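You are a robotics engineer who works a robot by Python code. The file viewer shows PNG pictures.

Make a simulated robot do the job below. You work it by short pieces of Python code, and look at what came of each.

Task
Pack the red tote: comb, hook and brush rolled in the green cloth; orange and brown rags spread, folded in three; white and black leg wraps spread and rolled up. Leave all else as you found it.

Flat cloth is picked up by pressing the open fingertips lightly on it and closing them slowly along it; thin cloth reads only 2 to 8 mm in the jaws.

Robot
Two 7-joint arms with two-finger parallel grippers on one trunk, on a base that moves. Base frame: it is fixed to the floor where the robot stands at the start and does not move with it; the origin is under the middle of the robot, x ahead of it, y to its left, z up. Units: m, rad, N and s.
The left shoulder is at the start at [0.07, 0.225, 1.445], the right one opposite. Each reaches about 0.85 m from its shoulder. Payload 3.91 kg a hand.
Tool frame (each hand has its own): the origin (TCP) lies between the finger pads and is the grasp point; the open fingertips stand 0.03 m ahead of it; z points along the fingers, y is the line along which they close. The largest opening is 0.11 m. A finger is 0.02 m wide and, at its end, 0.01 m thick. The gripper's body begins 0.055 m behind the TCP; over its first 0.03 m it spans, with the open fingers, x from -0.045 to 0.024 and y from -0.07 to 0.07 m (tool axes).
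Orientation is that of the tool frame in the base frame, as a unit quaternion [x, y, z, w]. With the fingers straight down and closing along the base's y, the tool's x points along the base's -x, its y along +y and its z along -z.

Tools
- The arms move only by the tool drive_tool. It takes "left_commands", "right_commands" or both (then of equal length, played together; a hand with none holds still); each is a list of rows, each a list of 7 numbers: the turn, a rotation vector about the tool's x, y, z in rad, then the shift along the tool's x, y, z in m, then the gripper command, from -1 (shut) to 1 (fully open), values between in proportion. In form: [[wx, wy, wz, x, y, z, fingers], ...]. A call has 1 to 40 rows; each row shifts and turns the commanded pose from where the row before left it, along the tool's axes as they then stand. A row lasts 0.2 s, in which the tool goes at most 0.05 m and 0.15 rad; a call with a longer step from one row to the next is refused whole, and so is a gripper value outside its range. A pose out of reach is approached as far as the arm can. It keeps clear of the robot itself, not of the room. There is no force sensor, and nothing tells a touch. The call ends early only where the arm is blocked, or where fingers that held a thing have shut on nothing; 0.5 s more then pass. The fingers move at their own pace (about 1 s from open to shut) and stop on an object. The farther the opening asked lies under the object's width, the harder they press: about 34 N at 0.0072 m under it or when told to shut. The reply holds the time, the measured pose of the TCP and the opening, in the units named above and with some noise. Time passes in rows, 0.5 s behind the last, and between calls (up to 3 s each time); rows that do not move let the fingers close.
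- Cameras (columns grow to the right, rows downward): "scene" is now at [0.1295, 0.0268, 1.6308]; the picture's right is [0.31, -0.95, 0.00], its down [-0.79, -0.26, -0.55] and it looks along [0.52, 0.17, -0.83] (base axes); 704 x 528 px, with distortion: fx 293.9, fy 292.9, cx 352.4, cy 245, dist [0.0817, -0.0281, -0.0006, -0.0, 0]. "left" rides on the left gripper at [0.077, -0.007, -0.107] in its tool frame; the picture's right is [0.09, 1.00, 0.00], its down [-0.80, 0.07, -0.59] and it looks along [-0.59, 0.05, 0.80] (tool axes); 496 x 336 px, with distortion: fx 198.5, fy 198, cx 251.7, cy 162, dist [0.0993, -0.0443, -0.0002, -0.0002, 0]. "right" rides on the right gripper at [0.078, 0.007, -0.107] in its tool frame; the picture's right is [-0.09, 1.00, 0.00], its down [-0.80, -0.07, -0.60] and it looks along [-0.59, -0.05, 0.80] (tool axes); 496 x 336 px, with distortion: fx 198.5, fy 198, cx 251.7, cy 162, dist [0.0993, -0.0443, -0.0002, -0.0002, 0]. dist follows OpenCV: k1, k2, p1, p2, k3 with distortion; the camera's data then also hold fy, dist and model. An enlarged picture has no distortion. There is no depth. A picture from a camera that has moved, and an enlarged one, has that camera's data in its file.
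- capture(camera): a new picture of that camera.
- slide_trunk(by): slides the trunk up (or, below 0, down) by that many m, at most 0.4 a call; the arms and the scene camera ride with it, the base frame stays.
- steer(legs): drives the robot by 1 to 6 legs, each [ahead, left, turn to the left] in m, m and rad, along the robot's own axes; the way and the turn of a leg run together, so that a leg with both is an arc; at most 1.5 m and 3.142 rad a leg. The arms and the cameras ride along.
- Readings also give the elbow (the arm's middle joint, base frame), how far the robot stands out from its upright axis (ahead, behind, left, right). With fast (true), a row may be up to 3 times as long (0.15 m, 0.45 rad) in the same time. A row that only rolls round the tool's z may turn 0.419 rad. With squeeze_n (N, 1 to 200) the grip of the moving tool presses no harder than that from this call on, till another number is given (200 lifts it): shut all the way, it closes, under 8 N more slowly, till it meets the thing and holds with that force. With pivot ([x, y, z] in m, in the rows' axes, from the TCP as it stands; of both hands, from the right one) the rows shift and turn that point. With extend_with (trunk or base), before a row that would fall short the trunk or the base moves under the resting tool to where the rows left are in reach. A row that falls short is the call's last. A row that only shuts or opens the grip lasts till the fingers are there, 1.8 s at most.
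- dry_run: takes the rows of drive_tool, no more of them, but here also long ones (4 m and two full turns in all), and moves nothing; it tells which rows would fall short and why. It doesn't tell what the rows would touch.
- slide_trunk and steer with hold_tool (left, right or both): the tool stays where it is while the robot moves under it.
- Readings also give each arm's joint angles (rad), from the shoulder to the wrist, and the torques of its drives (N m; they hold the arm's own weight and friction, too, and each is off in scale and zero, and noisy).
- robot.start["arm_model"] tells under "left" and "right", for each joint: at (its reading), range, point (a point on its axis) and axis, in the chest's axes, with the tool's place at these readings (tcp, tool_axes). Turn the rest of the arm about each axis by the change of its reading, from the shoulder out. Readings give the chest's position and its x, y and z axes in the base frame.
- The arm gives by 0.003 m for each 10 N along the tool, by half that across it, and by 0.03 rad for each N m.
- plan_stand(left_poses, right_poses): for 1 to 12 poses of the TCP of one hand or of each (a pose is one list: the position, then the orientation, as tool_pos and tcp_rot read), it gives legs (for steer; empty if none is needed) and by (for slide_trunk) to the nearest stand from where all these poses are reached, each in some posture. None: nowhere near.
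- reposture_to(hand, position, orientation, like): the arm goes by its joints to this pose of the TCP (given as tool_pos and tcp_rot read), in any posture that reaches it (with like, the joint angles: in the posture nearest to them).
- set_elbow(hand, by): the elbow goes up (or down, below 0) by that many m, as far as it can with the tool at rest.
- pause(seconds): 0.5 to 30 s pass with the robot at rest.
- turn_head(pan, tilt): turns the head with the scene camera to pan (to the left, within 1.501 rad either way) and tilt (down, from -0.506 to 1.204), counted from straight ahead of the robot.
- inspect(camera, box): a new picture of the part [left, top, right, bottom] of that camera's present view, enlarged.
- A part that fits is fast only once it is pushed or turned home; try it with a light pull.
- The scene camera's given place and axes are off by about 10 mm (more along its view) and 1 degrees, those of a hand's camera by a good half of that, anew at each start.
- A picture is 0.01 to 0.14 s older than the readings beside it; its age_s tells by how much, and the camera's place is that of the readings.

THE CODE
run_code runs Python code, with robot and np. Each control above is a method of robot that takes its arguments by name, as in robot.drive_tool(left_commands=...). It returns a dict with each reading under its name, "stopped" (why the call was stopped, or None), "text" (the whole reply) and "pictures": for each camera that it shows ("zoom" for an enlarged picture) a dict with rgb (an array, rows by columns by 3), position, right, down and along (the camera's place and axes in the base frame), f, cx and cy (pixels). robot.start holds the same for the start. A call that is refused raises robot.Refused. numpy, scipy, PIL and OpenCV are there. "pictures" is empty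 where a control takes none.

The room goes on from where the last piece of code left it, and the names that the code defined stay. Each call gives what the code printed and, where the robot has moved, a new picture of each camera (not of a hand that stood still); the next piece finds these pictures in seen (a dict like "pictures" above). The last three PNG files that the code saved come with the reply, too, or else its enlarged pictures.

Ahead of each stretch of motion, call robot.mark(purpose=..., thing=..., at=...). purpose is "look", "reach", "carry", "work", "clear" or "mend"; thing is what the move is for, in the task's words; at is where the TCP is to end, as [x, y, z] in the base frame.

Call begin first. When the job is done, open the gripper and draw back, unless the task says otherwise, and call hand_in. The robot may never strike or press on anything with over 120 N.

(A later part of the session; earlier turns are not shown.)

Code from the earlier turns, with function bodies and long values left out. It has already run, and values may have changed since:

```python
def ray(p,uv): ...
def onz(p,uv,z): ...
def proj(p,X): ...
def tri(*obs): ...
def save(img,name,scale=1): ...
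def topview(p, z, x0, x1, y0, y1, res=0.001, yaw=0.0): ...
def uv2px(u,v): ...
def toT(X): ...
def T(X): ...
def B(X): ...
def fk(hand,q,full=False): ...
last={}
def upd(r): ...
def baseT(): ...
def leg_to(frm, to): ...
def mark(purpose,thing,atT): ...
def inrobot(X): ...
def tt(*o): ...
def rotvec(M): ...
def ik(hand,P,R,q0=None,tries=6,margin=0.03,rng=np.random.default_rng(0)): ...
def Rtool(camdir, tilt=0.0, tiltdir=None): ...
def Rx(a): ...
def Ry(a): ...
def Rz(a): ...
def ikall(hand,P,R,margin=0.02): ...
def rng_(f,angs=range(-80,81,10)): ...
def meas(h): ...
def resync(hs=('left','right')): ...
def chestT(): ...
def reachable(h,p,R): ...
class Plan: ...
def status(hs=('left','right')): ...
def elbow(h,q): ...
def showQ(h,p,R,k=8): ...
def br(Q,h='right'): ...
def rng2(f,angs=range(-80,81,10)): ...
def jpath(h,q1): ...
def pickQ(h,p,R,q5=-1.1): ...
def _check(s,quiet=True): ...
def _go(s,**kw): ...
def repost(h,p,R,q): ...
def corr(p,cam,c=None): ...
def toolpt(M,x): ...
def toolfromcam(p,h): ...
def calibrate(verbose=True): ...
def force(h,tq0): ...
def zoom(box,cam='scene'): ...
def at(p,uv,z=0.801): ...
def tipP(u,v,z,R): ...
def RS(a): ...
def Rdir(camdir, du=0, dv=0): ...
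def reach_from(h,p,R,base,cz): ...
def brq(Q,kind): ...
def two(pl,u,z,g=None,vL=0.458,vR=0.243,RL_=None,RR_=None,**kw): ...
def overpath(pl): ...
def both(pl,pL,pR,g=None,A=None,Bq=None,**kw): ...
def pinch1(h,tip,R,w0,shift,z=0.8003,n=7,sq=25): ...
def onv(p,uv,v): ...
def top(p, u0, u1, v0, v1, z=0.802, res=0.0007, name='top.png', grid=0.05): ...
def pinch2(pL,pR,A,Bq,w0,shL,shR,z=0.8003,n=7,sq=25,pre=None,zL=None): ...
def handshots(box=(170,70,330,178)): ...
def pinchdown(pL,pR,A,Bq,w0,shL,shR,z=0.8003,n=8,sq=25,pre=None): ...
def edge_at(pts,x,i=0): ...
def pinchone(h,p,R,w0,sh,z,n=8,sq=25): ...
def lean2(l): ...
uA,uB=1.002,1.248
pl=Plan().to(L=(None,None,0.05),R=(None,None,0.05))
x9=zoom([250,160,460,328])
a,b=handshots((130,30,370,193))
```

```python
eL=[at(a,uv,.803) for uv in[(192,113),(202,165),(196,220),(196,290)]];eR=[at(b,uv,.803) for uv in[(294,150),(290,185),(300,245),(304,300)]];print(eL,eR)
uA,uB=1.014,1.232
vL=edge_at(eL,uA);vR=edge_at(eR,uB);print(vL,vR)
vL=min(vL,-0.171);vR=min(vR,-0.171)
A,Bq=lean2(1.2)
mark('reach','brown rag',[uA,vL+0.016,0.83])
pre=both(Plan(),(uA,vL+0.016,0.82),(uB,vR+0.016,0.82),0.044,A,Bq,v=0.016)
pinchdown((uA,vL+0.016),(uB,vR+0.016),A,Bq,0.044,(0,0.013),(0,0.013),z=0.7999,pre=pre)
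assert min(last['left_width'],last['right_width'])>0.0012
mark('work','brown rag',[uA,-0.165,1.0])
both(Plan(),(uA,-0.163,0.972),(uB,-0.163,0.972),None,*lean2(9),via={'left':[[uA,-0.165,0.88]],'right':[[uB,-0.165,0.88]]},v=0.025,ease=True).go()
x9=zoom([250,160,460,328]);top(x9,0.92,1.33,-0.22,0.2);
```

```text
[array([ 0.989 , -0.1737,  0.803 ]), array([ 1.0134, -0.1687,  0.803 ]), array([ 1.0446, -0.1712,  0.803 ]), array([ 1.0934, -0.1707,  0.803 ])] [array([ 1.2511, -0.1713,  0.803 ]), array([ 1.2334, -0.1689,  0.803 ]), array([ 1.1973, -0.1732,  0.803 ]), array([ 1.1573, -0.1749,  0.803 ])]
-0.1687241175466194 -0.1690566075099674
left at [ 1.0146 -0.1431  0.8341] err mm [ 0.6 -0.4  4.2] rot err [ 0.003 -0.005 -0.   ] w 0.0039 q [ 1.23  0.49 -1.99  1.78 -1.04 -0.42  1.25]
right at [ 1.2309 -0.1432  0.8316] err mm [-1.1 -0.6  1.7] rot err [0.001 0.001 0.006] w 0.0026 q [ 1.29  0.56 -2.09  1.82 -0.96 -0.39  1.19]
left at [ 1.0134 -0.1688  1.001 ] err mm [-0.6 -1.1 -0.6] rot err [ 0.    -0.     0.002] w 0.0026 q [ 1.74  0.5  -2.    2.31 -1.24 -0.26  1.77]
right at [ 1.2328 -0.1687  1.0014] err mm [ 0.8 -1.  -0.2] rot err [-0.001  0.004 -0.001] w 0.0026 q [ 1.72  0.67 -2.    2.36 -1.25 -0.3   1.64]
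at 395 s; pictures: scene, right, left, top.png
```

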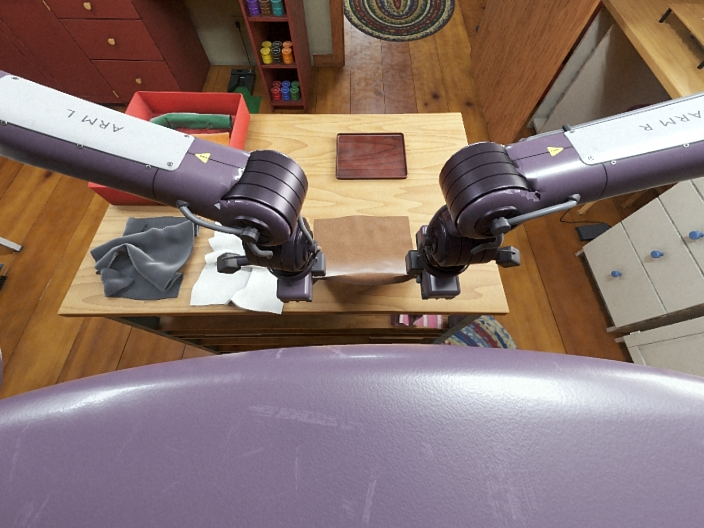

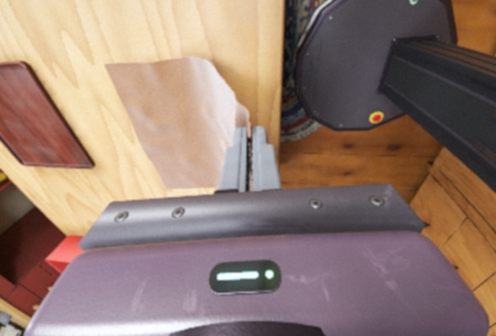

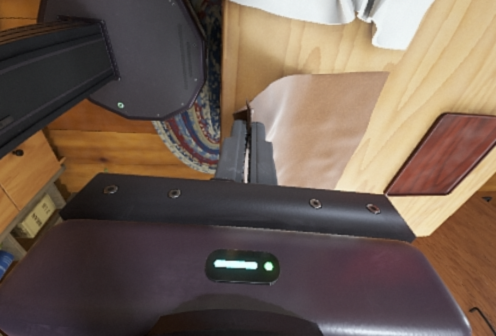

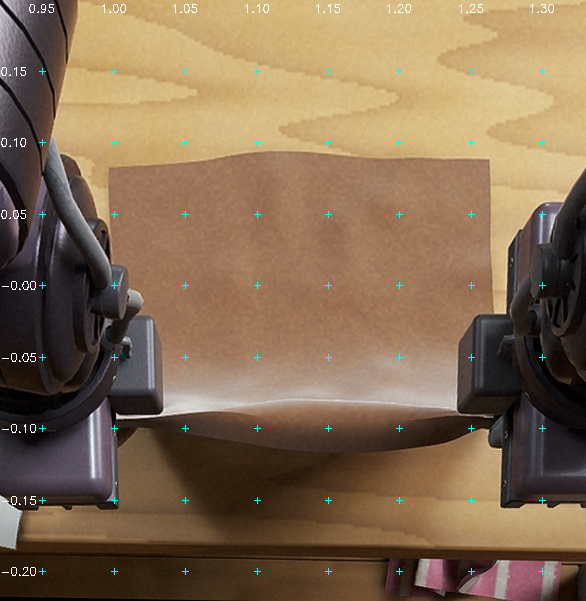

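```python
uA,uB=1.02,1.238;ve=-0.097
mark('work','brown rag',[uA,ve,0.84])
pl=both(Plan(),(uA,-0.168,0.88),(uB,-0.168,0.88),None,*lean2(0),v=0.025)
both(pl,(uA,ve,0.811),(uB,ve,0.811),None,via={'left':[[uA,-0.115,0.89]],'right':[[uB,-0.115,0.89]]},v=0.015)
pl.to(L=(None,None,0.018),R=(None,None,0.018)).hold(1)
both(pl,(uA,ve+0.013,0.8068),(uB,ve+0.013,0.8068),None,v=0.008)
both(pl,(uA,ve+0.052,0.8068),(uB,ve+0.052,0.8068),None,v=0.012)
both(pl,(uA,0.068,0.835),(uB,0.072,0.835),0.044,*lean2(-1.4),via={'left':[[uA,-0.02,0.875]],'right':[[uB,-0.02,0.875]]},v=0.03)
pl.go()
x9=zoom([250,170,460,328]);top(x9,0.92,1.33,-0.22,0.15);a,b=handshots((130,30,370,193))
```

```text
left at [1.0206 0.0671 0.8653] err mm [ 0.6 -1.6  0.3] rot err [-0.002  0.001 -0.   ] w 0.0442 q [ 1.44  0.1  -2.17  0.96 -1.    0.24  0.96]
right at [1.2373 0.0707 0.8651] err mm [-0.7 -2.1  0.1] rot err [-0.003  0.006  0.004] w 0.0439 q [ 1.42  0.22 -2.1   0.99 -1.03  0.2   0.84]
at 401 s; pictures: scene, right, left, top.png, hands.png
```

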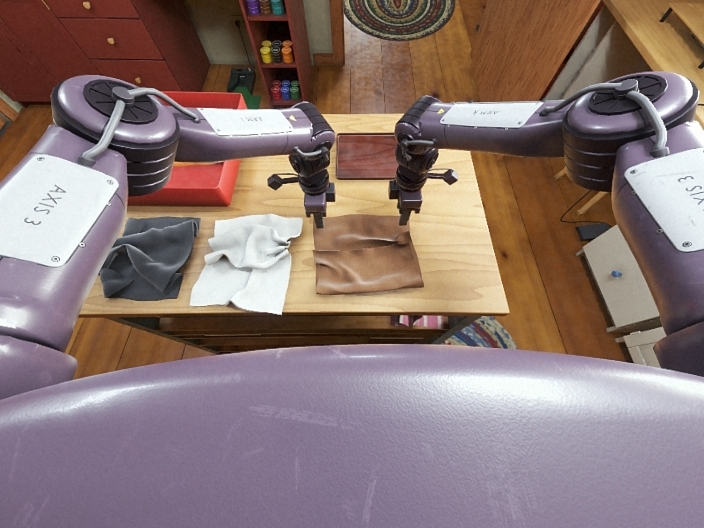

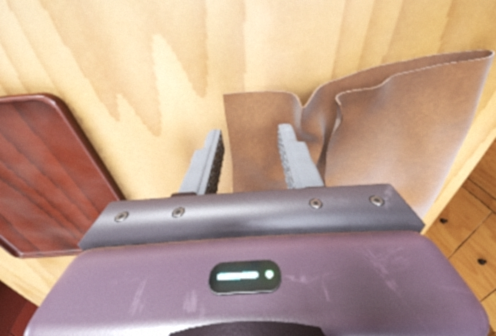

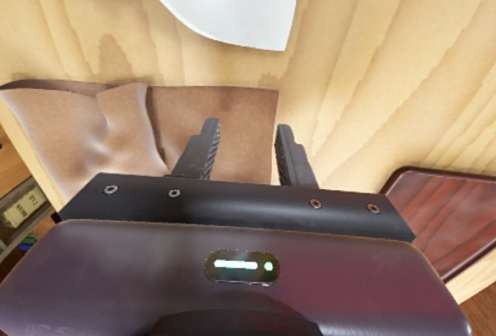

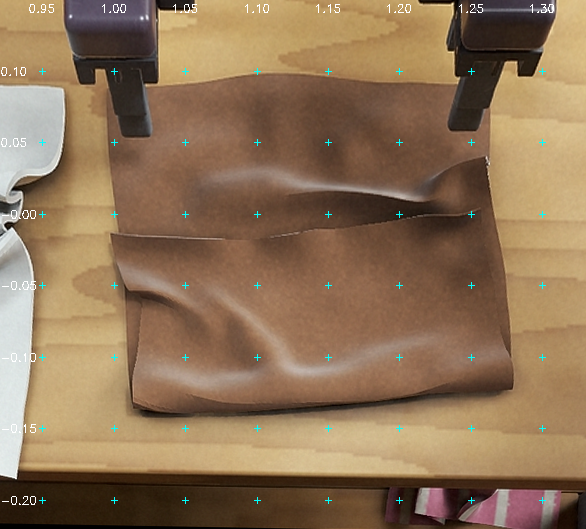

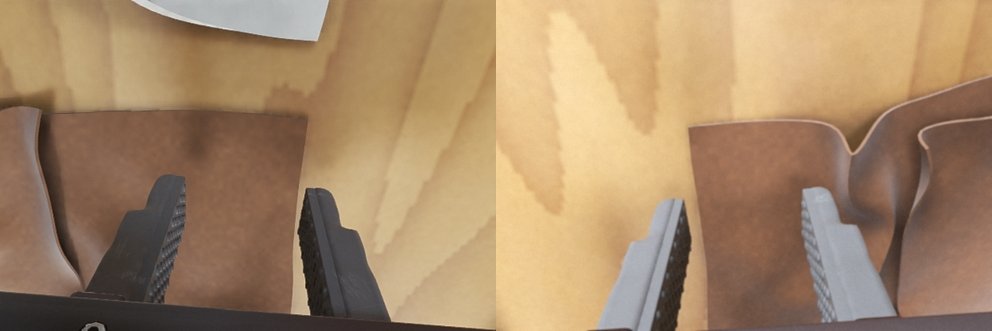

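```python
resync()
eL=[at(a,uv,.802) for uv in[(307,117),(300,180),(293,260)]];eR=[at(b,uv,.802) for uv in[(192,127),(197,190),(205,270)]];print(eL,eR)
uA,uB=1.02,1.238
vL=edge_at(eL,uA);vR=edge_at(eR,uB);print(vL,vR)
A,Bq=lean2(-1.5)
mark('reach','brown rag',[uA,vL-0.016,0.83])
pre=both(Plan(),(uA,vL-0.016,0.815),(uB,vR-0.016,0.815),0.044,A,Bq,v=0.012)
pinchdown((uA,vL-0.016),(uB,vR-0.016),A,Bq,0.044,(0,-0.011),(0,0.010),z=0.7997,pre=pre)
a,b=handshots((110,30,390,220))
x9=zoom([250,170,460,328]);top(x9,0.92,1.33,-0.22,0.15);
```

```text
[array([0.9944, 0.0897, 0.802 ]), array([1.0225, 0.0914, 0.802 ]), array([1.0671, 0.0951, 0.802 ])] [array([1.2641, 0.0902, 0.802 ]), array([1.2354, 0.0926, 0.802 ]), array([1.1895, 0.0957, 0.802 ])]
0.09127432545320692 0.09241404202477578
left at [1.0194 0.0664 0.8317] err mm [-0.6  1.3  2. ] rot err [ 0.005 -0.005 -0.   ] w 0.0026 q [ 1.35  0.06 -2.19  0.84 -0.96  0.25  0.92]
right at [1.2382 0.0877 0.8315] err mm [0.2 0.5 1.8] rot err [ 0.008 -0.002 -0.004] w 0.0026 q [ 1.33  0.1  -2.18  0.74 -0.97  0.29  0.8 ]
at 404 s; pictures: scene, right, left, hands.png, top.png
```

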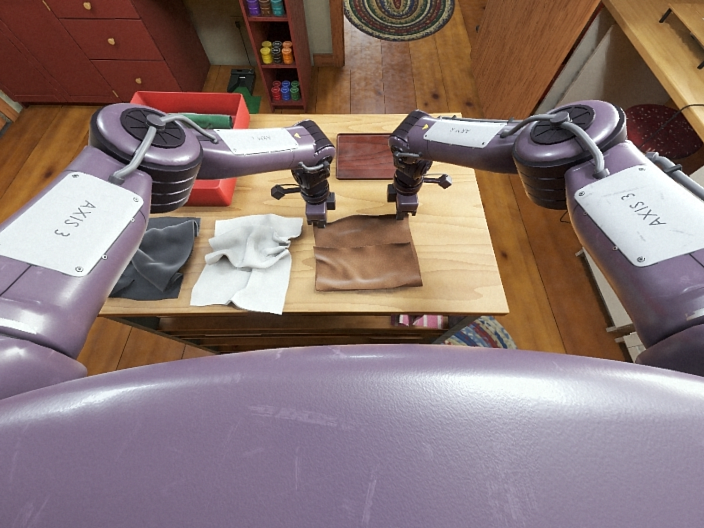

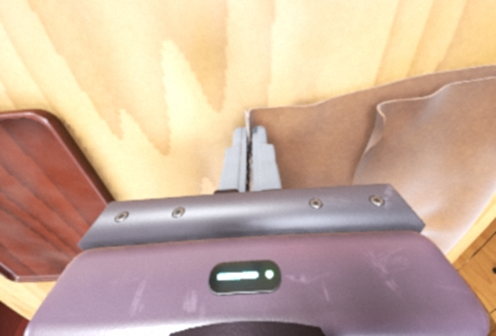

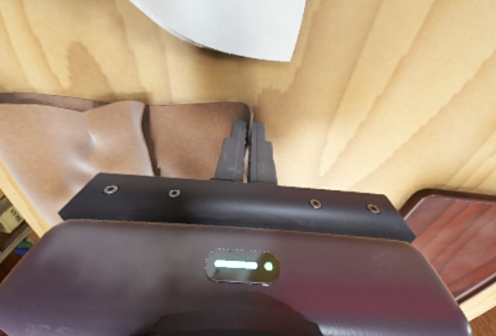

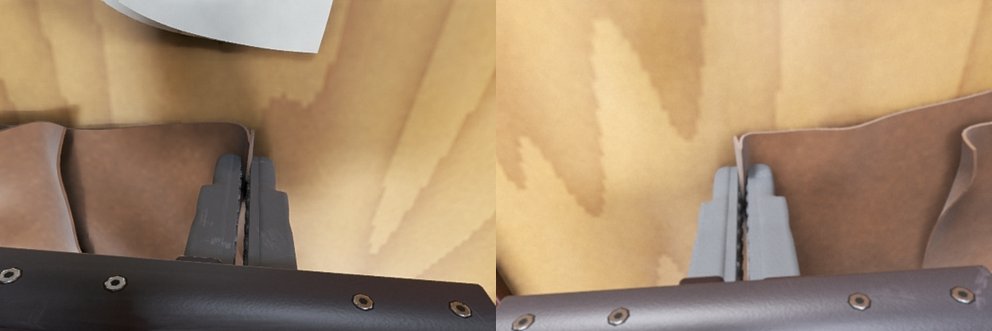

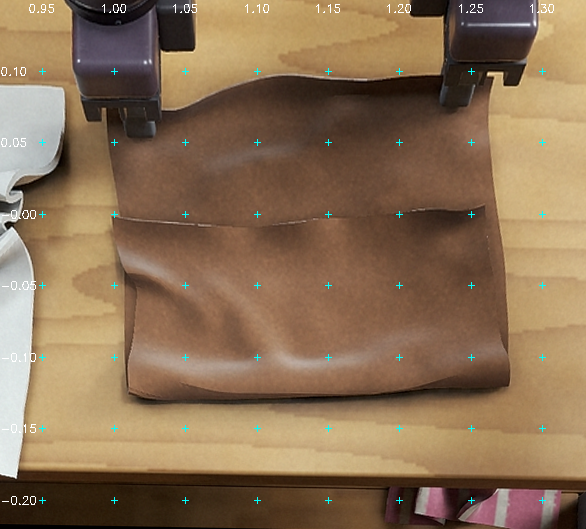

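```python
uA,uB=1.028,1.246;eA,eB=-0.068,-0.073
mark('work','brown rag',[uA,eA,0.84])
pl=both(Plan(),(uA,eA,0.816),(uB,eB,0.816),None,*lean2(14),via={'left':[[uA-0.005,0.056,0.895],[uA,eA,0.90]],'right':[[uB-0.005,0.077,0.895],[uB,eB,0.90]]},v=0.016)
pl.to(L=(None,None,0.022),R=(None,None,0.022)).hold(1)
both(pl,(uA,eA-0.013,0.8125),(uB,eB-0.013,0.8125),None,*lean2(4),v=0.008)
both(pl,(uA,eA-0.05,0.8135),(uB,eB-0.05,0.8135),None,v=0.012)
both(pl,(uA+0.015,eA-0.055,0.85),(uB-0.015,eB-0.05,0.85),0.062,v=0.02)
pl.go()
x9=zoom([250,190,460,348]);top(x9,0.92,1.33,-0.22,0.08);a,b=handshots((110,20,390,210))
```

```text
left at [ 1.0426 -0.1241  0.8796] err mm [-0.4  1.  -0.3] rot err [ 0.006 -0.006 -0.002] w 0.0616 q [ 1.47  0.35 -2.12  1.85 -1.01 -0.31  1.46]
right at [ 1.2311 -0.1246  0.8788] err mm [ 0.1  0.5 -1.1] rot err [ 0.007 -0.002 -0.004] w 0.0616 q [ 1.46  0.56 -2.13  1.93 -1.   -0.36  1.3 ]
at 410 s; pictures: scene, right, left, top.png, hands.png
```

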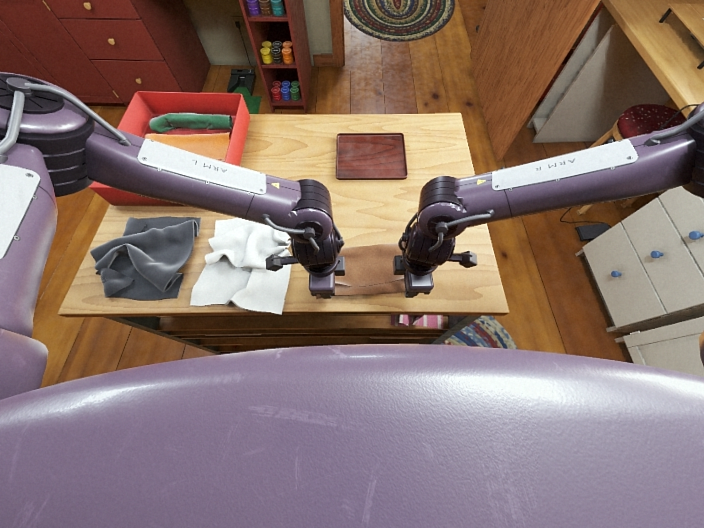

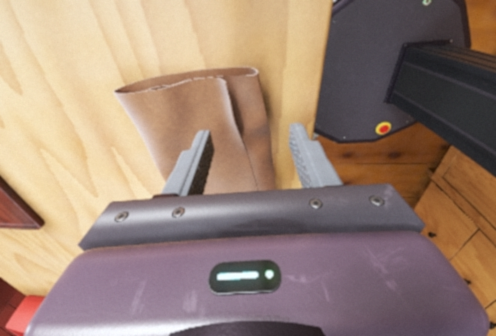

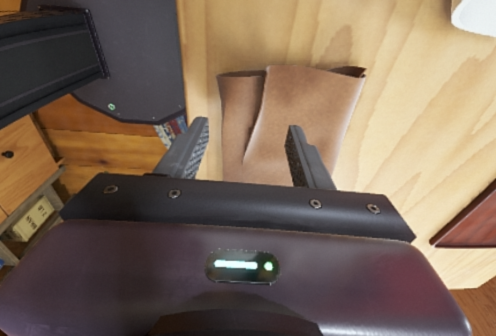

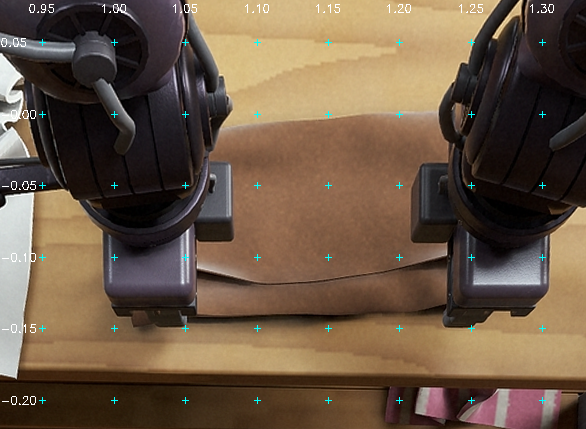

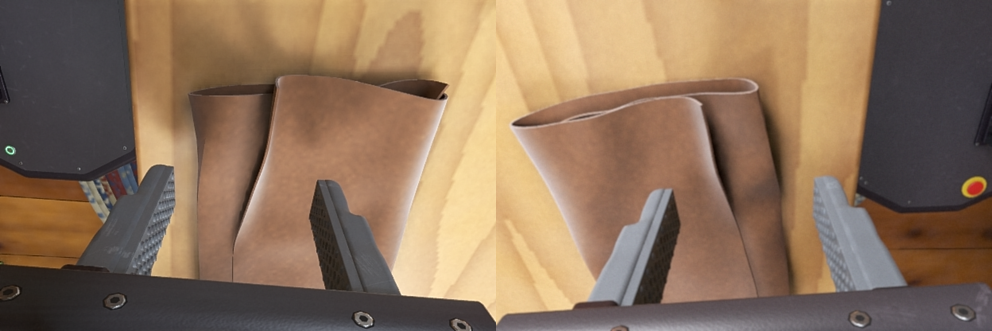

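```python
resync()
eL=[at(a,uv,.806) for uv in[(191,95),(197,180),(201,260)]];eR=[at(b,uv,.806) for uv in[(260,85),(280,180),(293,280)]];print(eL,eR)
print([at(a,uv,.81) for uv in[(277,80),(262,170),(235,245)]],[at(b,uv,.81) for uv in[(204,102),(218,170),(245,250)]])
uA,uB=1.062,1.222
vL=edge_at(eL,uA);vR=edge_at(eR,uB);print(vL,vR)
A=Rdir(183,0,3.3);Bq=Rdir(3,0,3.3)
mark('reach','brown rag',[uA,vL+0.03,0.83])
pre=both(Plan(),(uA,vL+0.029,0.825),(uB,vR+0.029,0.825),0.072,A,Bq,v=0.016)
pinchdown((uA,vL+0.029),(uB,vR+0.029),A,Bq,0.072,(0,0.022),(0,0.022),z=0.8010,n=11,pre=pre)
a,b=handshots((130,20,370,183))
```

```text
[array([ 1.014 , -0.1474,  0.806 ]), array([ 1.0597, -0.1445,  0.806 ]), array([ 1.1187, -0.1419,  0.806 ])] [array([ 1.2721, -0.1285,  0.806 ]), array([ 1.2215, -0.1361,  0.806 ]), array([ 1.1458, -0.1422,  0.806 ])]
[array([ 1.0031, -0.1067,  0.81  ]), array([ 1.0496, -0.1088,  0.81  ]), array([ 1.1022, -0.1203,  0.81  ])] [array([ 1.2672, -0.1008,  0.81  ]), array([ 1.2312, -0.1026,  0.81  ]), array([ 1.1757, -0.1122,  0.81  ])]
-0.14442212740988805 -0.13607211161621474
left at [ 1.062  -0.0953  0.8326] err mm [ 0.  -0.1  1.6] rot err [0.001 0.    0.002] w 0.0039 q [ 1.37  0.23 -2.14  1.59 -0.95 -0.25  1.4 ]
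right at [ 1.2212 -0.0867  0.8324] err mm [-0.8  0.   1.4] rot err [-0.006 -0.003  0.002] w 0.0039 q [ 1.38  0.45 -2.15  1.67 -0.91 -0.27  1.13]
at 415 s; pictures: scene, right, left, hands.png
```

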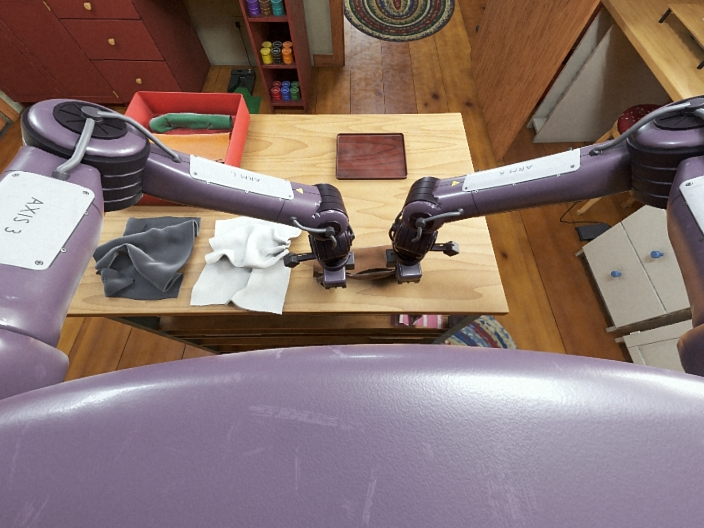

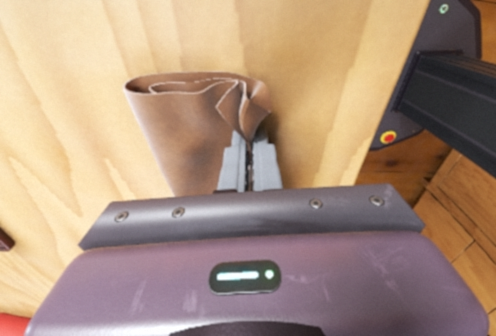

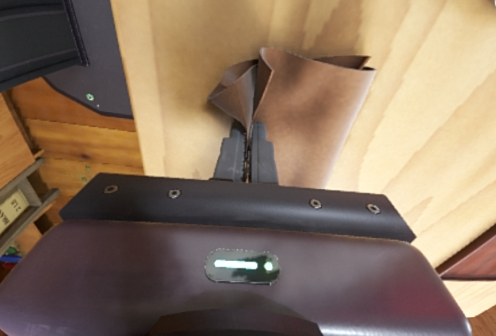

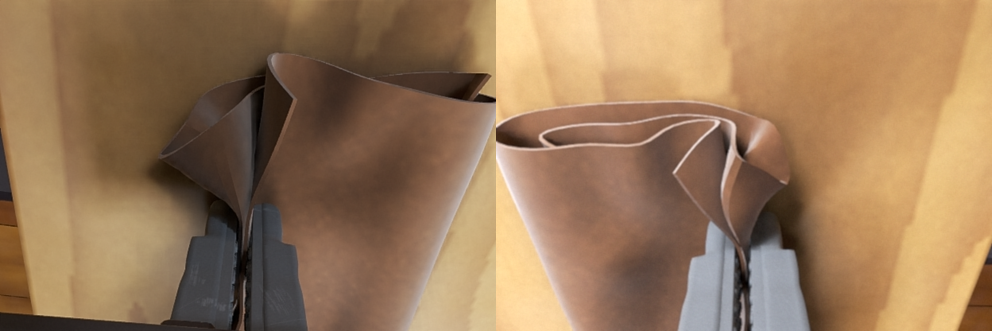

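```python
mark('carry','brown rag',[0.52,0.33,0.87])
both(Plan(),(1.028,0.02,0.99),(1.188,0.02,0.99),None,*lean2(35),via={'left':[[1.055,-0.08,0.93]],'right':[[1.215,-0.07,0.93]]},v=0.025,ease=True).go()
assert min(last['left_width'],last['right_width'])>0.0015
r=upd(robot.steer(legs=[leg_to(baseT(),np.array([0.61,-0.462,np.pi/2]))]));resync();print(baseT(),chestT());status()
a,b=handshots((130,0,370,163));x9=zoom([200,60,520,300]);save(x9['rgb'],'a.png')
```

```text
left at [1.0282 0.0037 1.0147] err mm [0.2 0.9 0.1] rot err [-0.004  0.008  0.002] w 0.0036 q [ 1.76  0.42 -2.09  1.98 -1.07 -0.6   1.5 ]
right at [1.1866 0.0035 1.0142] err mm [-1.4  0.7 -0.4] rot err [-0.009 -0.002  0.007] w 0.0036 q [ 1.69  0.48 -2.    1.98 -1.1  -0.64  1.42]
[ 0.607  -0.4572  1.568 ] (array([ 0.5962, -0.4635,  1.3251]), array([[ 0.0002, -1.    , -0.0063],
       [ 1.    ,  0.0002, -0.0031],
       [ 0.0031, -0.0063,  1.    ]]))
left at [0.5272 0.0196 1.0137] err mm [0. 0. 0.] rot err [0. 0. 0.] w 0.0036 q [ 1.77  0.39 -2.07  1.99 -1.11 -0.6   1.56]
right at [0.6857 0.0197 1.0138] err mm [0. 0. 0.] rot err [0. 0. 0.] w 0.0036 q [ 1.7   0.52 -2.    2.02 -1.1  -0.66  1.43]
at 422 s; pictures: scene, right, left, hands.png, a.png
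```

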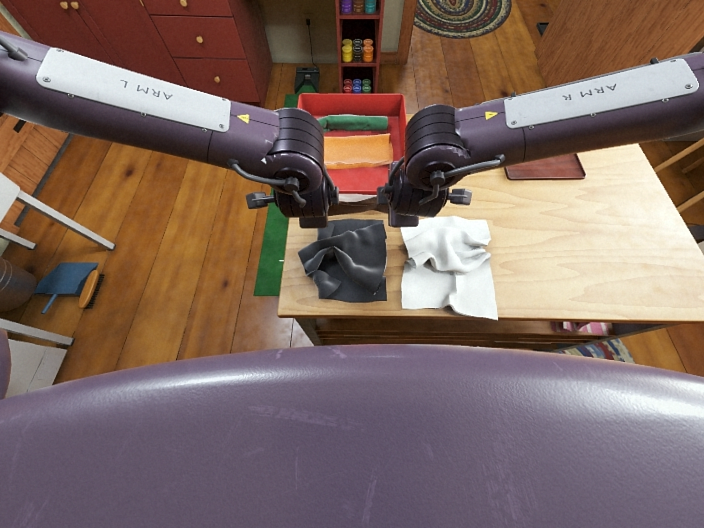

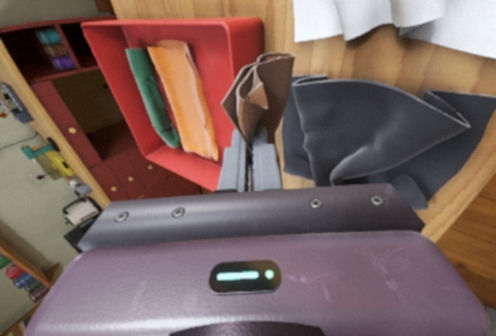

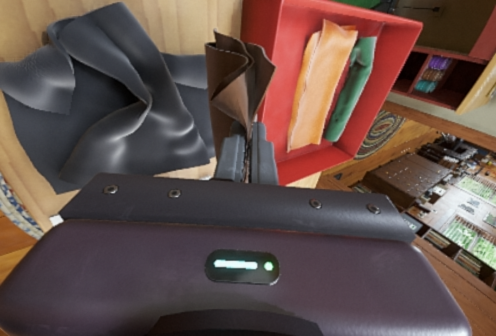

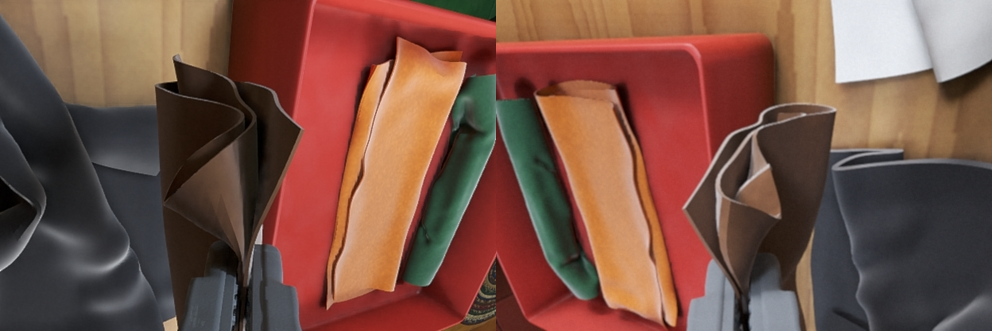

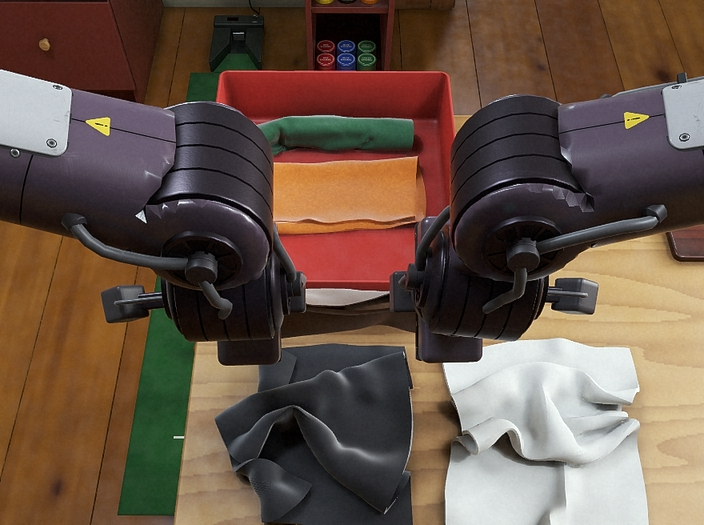

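```python
t1,t2=at(x9,(220,73),.879),at(x9,(447,73),.879);print(t1,t2,at(x9,(417,157),.812),at(x9,(424,222),.812),at(x9,(275,232),.812))
uc=(t1[0]+t2[0])/2;uA,uB=uc-0.0795,uc+0.0795
mark('carry','brown rag',[uA,0.31,0.86])
both(Plan(),(uA,0.31,1.04),(uB,0.31,1.04),None,*lean2(58),via={'left':[[uA,0.1,1.06]],'right':[[uB,0.1,1.06]]},v=0.035,ease=True).go()
upd(robot.slide_trunk(by=-0.115));resync();status()
pl=both(Plan(),(uA,0.396,0.912),(uB,0.396,0.912),None,*lean2(66),v=0.02,ease=True).hold(2)
both(pl,(uA,0.376,0.88),(uB,0.376,0.88),None,*lean2(58),v=0.012)
both(pl,(uA,0.338,0.848),(uB,0.338,0.848),None,*lean2(45),v=0.012)
pl.go()
a,b=handshots((130,0,370,163));x9=zoom([250,40,470,205]);save(x9['rgb'],'b.png')
```

```text
[0.4348 0.5158 0.879 ] [0.7625 0.5118 0.879 ] [0.72   0.4171 0.812 ] [0.7209 0.292  0.812 ] [0.5159 0.2765 0.812 ]
left at [0.5188 0.284  1.0555] err mm [-0.3 -0.5 -0.4] rot err [-0.002  0.     0.002] w 0.0036 q [ 1.66  0.24 -2.15  1.2  -0.5  -0.57  0.9 ]
right at [0.6776 0.2844 1.0558] err mm [-0.5 -0.2 -0.1] rot err [ 0.001 -0.     0.002] w 0.0036 q [ 1.64  0.27 -2.12  1.21 -0.48 -0.58  0.86]
left at [0.5187 0.2844 0.9412] err mm [0. 0. 0.] rot err [0. 0. 0.] w 0.0036 q [ 1.66  0.25 -2.15  1.2  -0.5  -0.57  0.9 ]
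right at [0.6777 0.2841 0.9418] err mm [0. 0. 0.] rot err [0. 0. 0.] w 0.0036 q [ 1.65  0.26 -2.13  1.2  -0.48 -0.57  0.88]
left at [0.5194 0.3161 0.8686] err mm [ 0.3 -0.7 -0.6] rot err [ 0.003  0.003 -0.006] w 0.0036 q [ 1.45  0.05 -2.05  0.67 -0.58 -0.24  0.72]
right at [0.6783 0.3167 0.8678] err mm [ 0.2 -0.1 -1.4] rot err [-0.003  0.002 -0.002] w 0.0036 q [ 1.45  0.05 -2.05  0.66 -0.57 -0.22  0.73]
at 431 s; pictures: scene, right, left, hands.png, b.png
```

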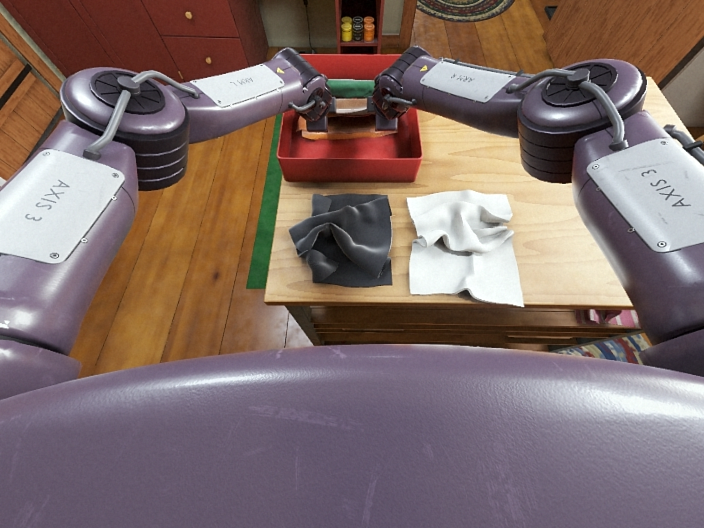

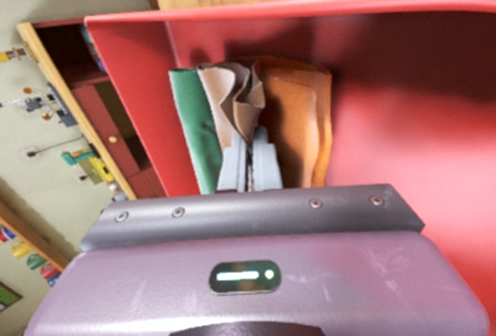

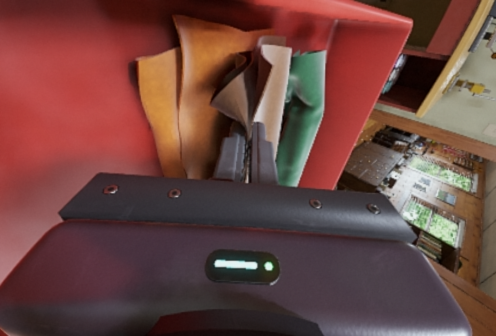

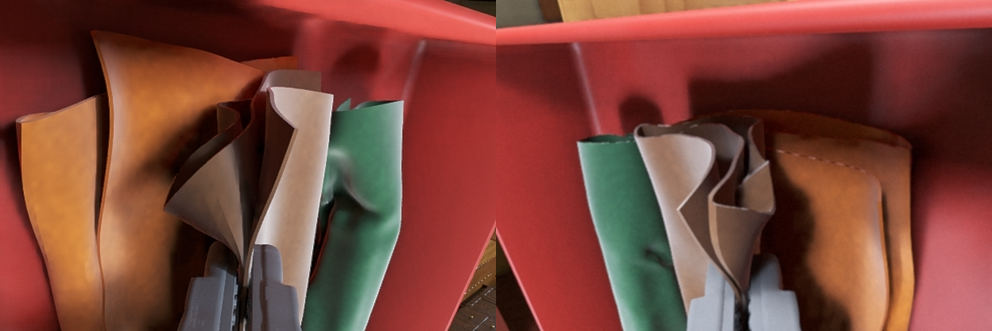

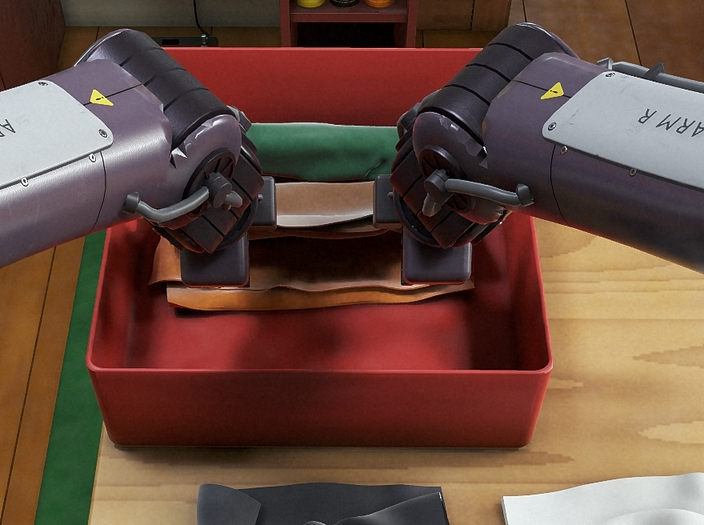

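```python
mark('clear','brown rag',[uA,0.12,0.99])
pl=both(Plan(),(uA,0.332,0.846),(uB,0.332,0.846),None,*lean2(42),v=0.01)
pl.to(L=(None,None,0.036),R=(None,None,0.036)).hold(1)
both(pl,(uA,0.28,0.868),(uB,0.28,0.868),0.04,*lean2(36),v=0.014)
both(pl,(uA-0.05,0.12,0.97),(uB+0.05,0.12,0.97),0.06,*lean2(25),via={'left':[[uA,0.22,0.98]],'right':[[uB,0.22,0.98]]},v=0.03)
pl.go()
a=zoom([250,20,420,180],'left');b=zoom([90,40,270,200],'right');save(np.concatenate([a['rgb'],b['rgb']],1),'hands.png',1.3);x9=zoom([268,45,438,172]);save(x9['rgb'],'b.png')
w1=zoom([275,175,535,320]);save(w1['rgb'],'c.png',1.3)
```

```text
left at [0.4686 0.1069 0.9968] err mm [-0.5 -0.5 -0.4] rot err [ 0.004 -0.003 -0.003] w 0.0598 q [ 1.85  0.59 -1.84  1.72 -1.24 -0.18  1.12]
right at [0.7284 0.1071 0.9968] err mm [ 0.2 -0.2 -0.4] rot err [0.001 0.    0.002] w 0.0598 q [ 1.81  0.61 -1.8   1.72 -1.25 -0.2   1.1 ]
at 435 s; pictures: scene, right, left, hands.png, b.png, c.png
```

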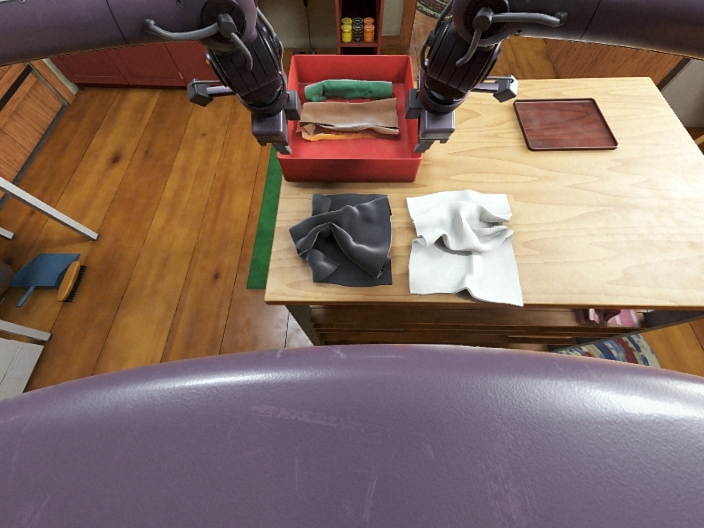

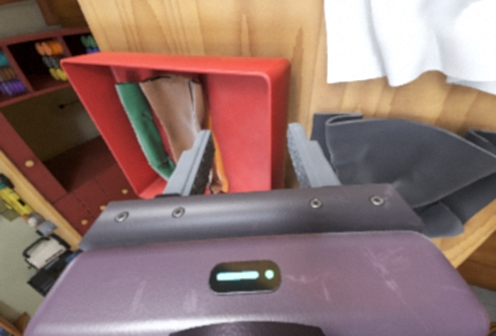

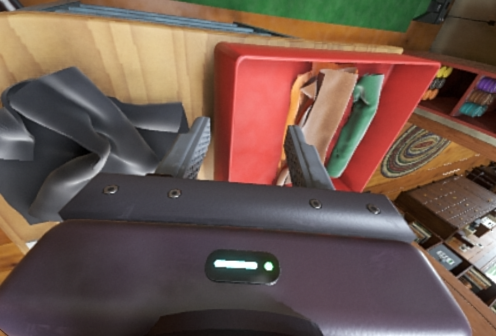

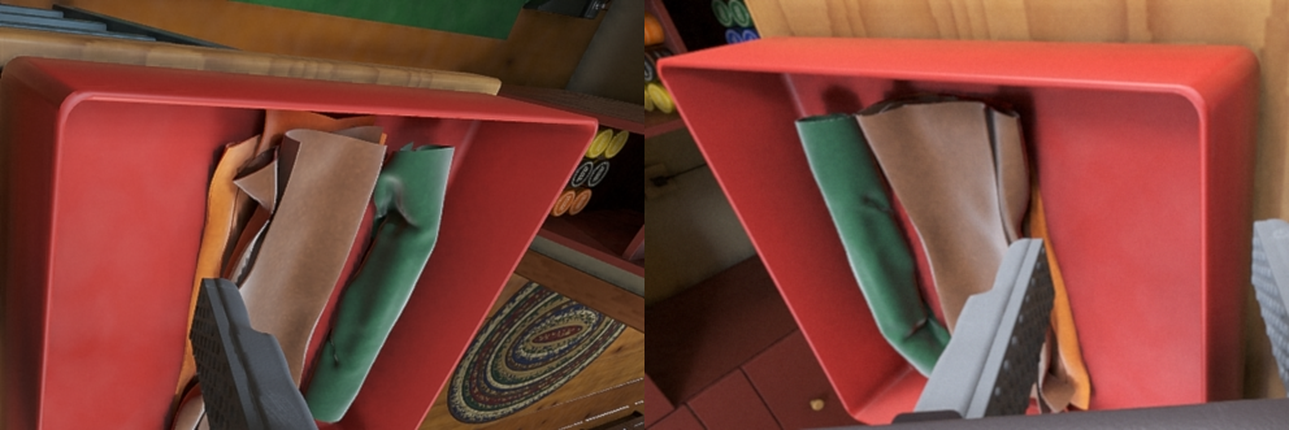

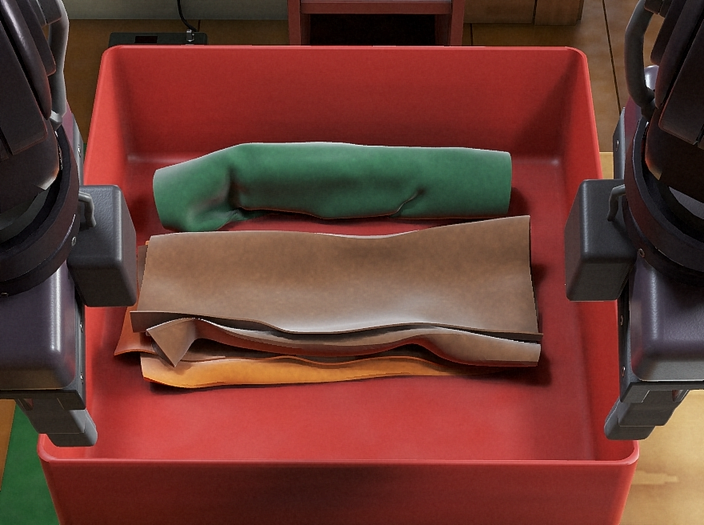

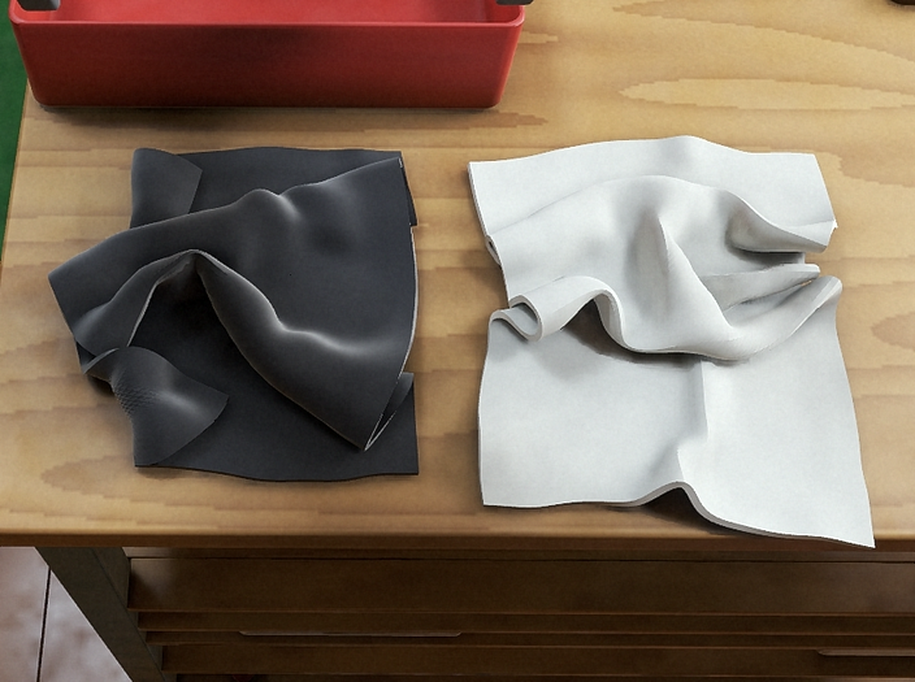

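```python
import time, inspect as _ins
status()
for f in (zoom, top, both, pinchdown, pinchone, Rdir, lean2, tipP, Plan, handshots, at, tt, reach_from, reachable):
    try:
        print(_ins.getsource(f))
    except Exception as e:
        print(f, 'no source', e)
```

```text
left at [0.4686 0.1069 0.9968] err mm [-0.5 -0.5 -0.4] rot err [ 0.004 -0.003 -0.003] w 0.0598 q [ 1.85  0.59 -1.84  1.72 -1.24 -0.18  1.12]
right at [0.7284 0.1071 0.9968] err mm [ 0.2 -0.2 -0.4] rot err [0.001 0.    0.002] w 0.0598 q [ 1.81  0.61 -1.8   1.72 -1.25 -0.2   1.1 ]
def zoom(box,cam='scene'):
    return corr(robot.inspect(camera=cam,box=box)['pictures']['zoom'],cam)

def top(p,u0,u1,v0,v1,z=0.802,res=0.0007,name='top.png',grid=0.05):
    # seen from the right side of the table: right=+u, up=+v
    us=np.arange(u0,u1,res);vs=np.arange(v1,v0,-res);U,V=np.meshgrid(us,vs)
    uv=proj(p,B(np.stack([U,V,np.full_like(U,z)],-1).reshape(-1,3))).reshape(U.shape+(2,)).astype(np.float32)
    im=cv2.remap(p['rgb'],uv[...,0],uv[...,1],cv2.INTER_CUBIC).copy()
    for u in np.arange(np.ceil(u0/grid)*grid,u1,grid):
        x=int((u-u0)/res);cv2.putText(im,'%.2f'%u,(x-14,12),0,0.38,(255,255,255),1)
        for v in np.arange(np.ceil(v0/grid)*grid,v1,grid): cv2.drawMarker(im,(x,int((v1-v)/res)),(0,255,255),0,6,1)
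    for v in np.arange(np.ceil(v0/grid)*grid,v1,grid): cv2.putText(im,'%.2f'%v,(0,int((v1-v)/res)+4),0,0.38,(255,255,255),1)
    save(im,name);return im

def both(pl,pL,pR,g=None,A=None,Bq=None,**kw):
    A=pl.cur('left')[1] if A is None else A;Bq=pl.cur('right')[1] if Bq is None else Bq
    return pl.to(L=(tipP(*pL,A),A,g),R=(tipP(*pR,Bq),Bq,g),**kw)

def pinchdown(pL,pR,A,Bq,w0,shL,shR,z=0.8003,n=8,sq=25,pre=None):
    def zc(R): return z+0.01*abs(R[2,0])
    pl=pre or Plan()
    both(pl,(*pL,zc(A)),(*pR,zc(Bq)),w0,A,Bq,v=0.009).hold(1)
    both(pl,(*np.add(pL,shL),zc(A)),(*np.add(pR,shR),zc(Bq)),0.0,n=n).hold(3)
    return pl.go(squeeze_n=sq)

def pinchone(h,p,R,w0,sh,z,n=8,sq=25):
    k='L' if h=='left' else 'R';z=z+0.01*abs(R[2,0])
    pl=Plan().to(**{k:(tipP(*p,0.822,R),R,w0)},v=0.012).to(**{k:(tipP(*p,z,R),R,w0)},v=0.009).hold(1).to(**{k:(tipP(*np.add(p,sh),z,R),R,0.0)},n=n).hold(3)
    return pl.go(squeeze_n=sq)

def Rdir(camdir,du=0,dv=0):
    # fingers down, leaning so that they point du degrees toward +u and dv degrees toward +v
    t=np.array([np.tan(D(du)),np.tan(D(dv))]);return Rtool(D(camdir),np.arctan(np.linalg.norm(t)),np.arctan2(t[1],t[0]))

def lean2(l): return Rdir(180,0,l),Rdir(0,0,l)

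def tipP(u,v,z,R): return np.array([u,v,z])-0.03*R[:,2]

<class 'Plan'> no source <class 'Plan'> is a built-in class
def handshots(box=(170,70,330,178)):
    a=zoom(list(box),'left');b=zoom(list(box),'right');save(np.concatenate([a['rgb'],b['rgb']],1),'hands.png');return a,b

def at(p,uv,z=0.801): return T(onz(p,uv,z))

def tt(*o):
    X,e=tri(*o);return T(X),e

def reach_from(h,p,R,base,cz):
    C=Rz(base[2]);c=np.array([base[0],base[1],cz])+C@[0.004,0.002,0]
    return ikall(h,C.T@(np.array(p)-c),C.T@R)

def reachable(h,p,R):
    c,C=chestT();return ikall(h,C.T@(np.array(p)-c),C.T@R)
at 435 s; pictures: none, as the robot has not moved
```

```python
p=corr(robot.capture(camera='scene')['pictures']['scene'],'scene')
save(p['rgb'],'s.png',1.5)
print(baseT(), chestT())
print({k:v for k,v in last.items() if k not in('pictures','text')})
```

```text
[ 0.6069 -0.4573  1.568 ] (array([ 0.5954, -0.4638,  1.2101]), array([[ 0.0001, -1.    , -0.0075],
       [ 1.    ,  0.0001, -0.0035],
       [ 0.0035, -0.0075,  1.    ]]))
{'stopped': None, 'clock': 435.3, 'left_tool_pos': [0.4265, 0.2216, 0.9968], 'left_tcp_rot': [-0.123, 0.968, 0.217, -0.026], 'left_width': 0.0598, 'left_joint angles': [1.848, 0.588, -1.838, 1.724, -1.239, -0.185, 1.119], 'left_joint torques': [22.24, -0.78, 9.12, -3.21, 0.42, -0.32, -0.01], 'left_elbow': [0.256, -0.076, 1.275], 'right_tool_pos': [0.6778, 0.2874, 0.9968], 'right_tcp_rot': [0.968, 0.125, -0.028, -0.215], 'right_width': 0.0598, 'right_joint angles': [1.813, 0.611, -1.798, 1.723, -1.251, -0.201, 1.098], 'right_joint torques': [14.78, -1.0, 8.4, -2.65, 0.55, -0.36, 0.07], 'right_elbow': [0.989, 0.114, 1.266], 'trunk travel left (down, up)': [-0.704, 0.236], 'robot x, y, heading': [0.7026, -0.2894, 1.823], 'stands out': [0.62, 0.27, 0.46, 0.44],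 'chest position': [0.6931, -0.2986, 1.2101], 'chest axes': [[-0.2521, 0.9677, 0.0035], [-0.9677, -0.2521, -0.0075], [-0.0064, -0.0053, 1.0]], 'head pan, tilt': [0.0, 1.1], 'stopped in leg 1': "the robot was blocked (the scanner: something stands in the base's way); the commanded pose is now the measured one", 'cut short': 'leg 2, 4', 'right hand out of reach, approached as far as the arm can': "row 7 (row 7: the arm would meet the robot's body; short by 0.007 m and 0.087 rad)", "left joints allow a turn about the tool's z of": [4.363, -1.92], "right joints allow a turn about the tool's z of": [1.92, -4.363], 'stopped in row 6 (left hand)': 'the held thing left the tool; the commanded pose is now the measured one'}
at 435 s; pictures: s.png
```

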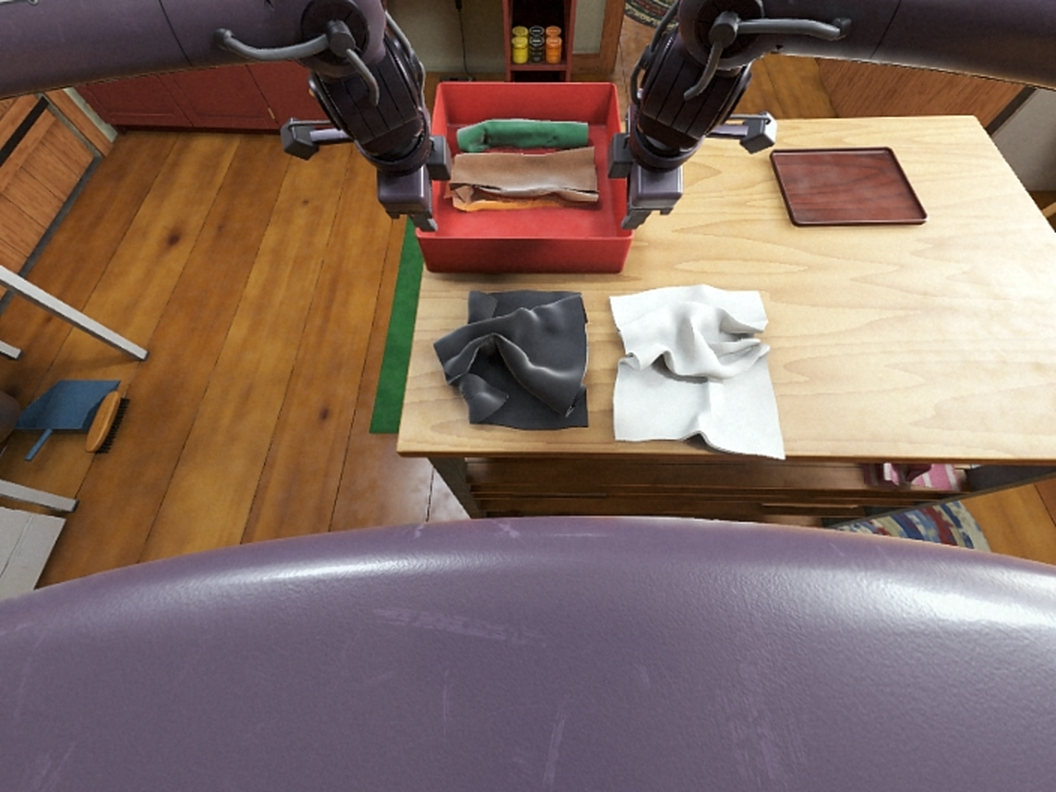

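```python
z1=zoom([280,60,420,165]); save(z1['rgb'],'tote.png',1.5)
w1=zoom([380,175,560,310]); save(w1['rgb'],'white.png',1.5)
b1=zoom([255,175,415,295]); save(b1['rgb'],'black.png',1.5)
```

```text
at 435 s; pictures: tote.png, white.png, black.png
```

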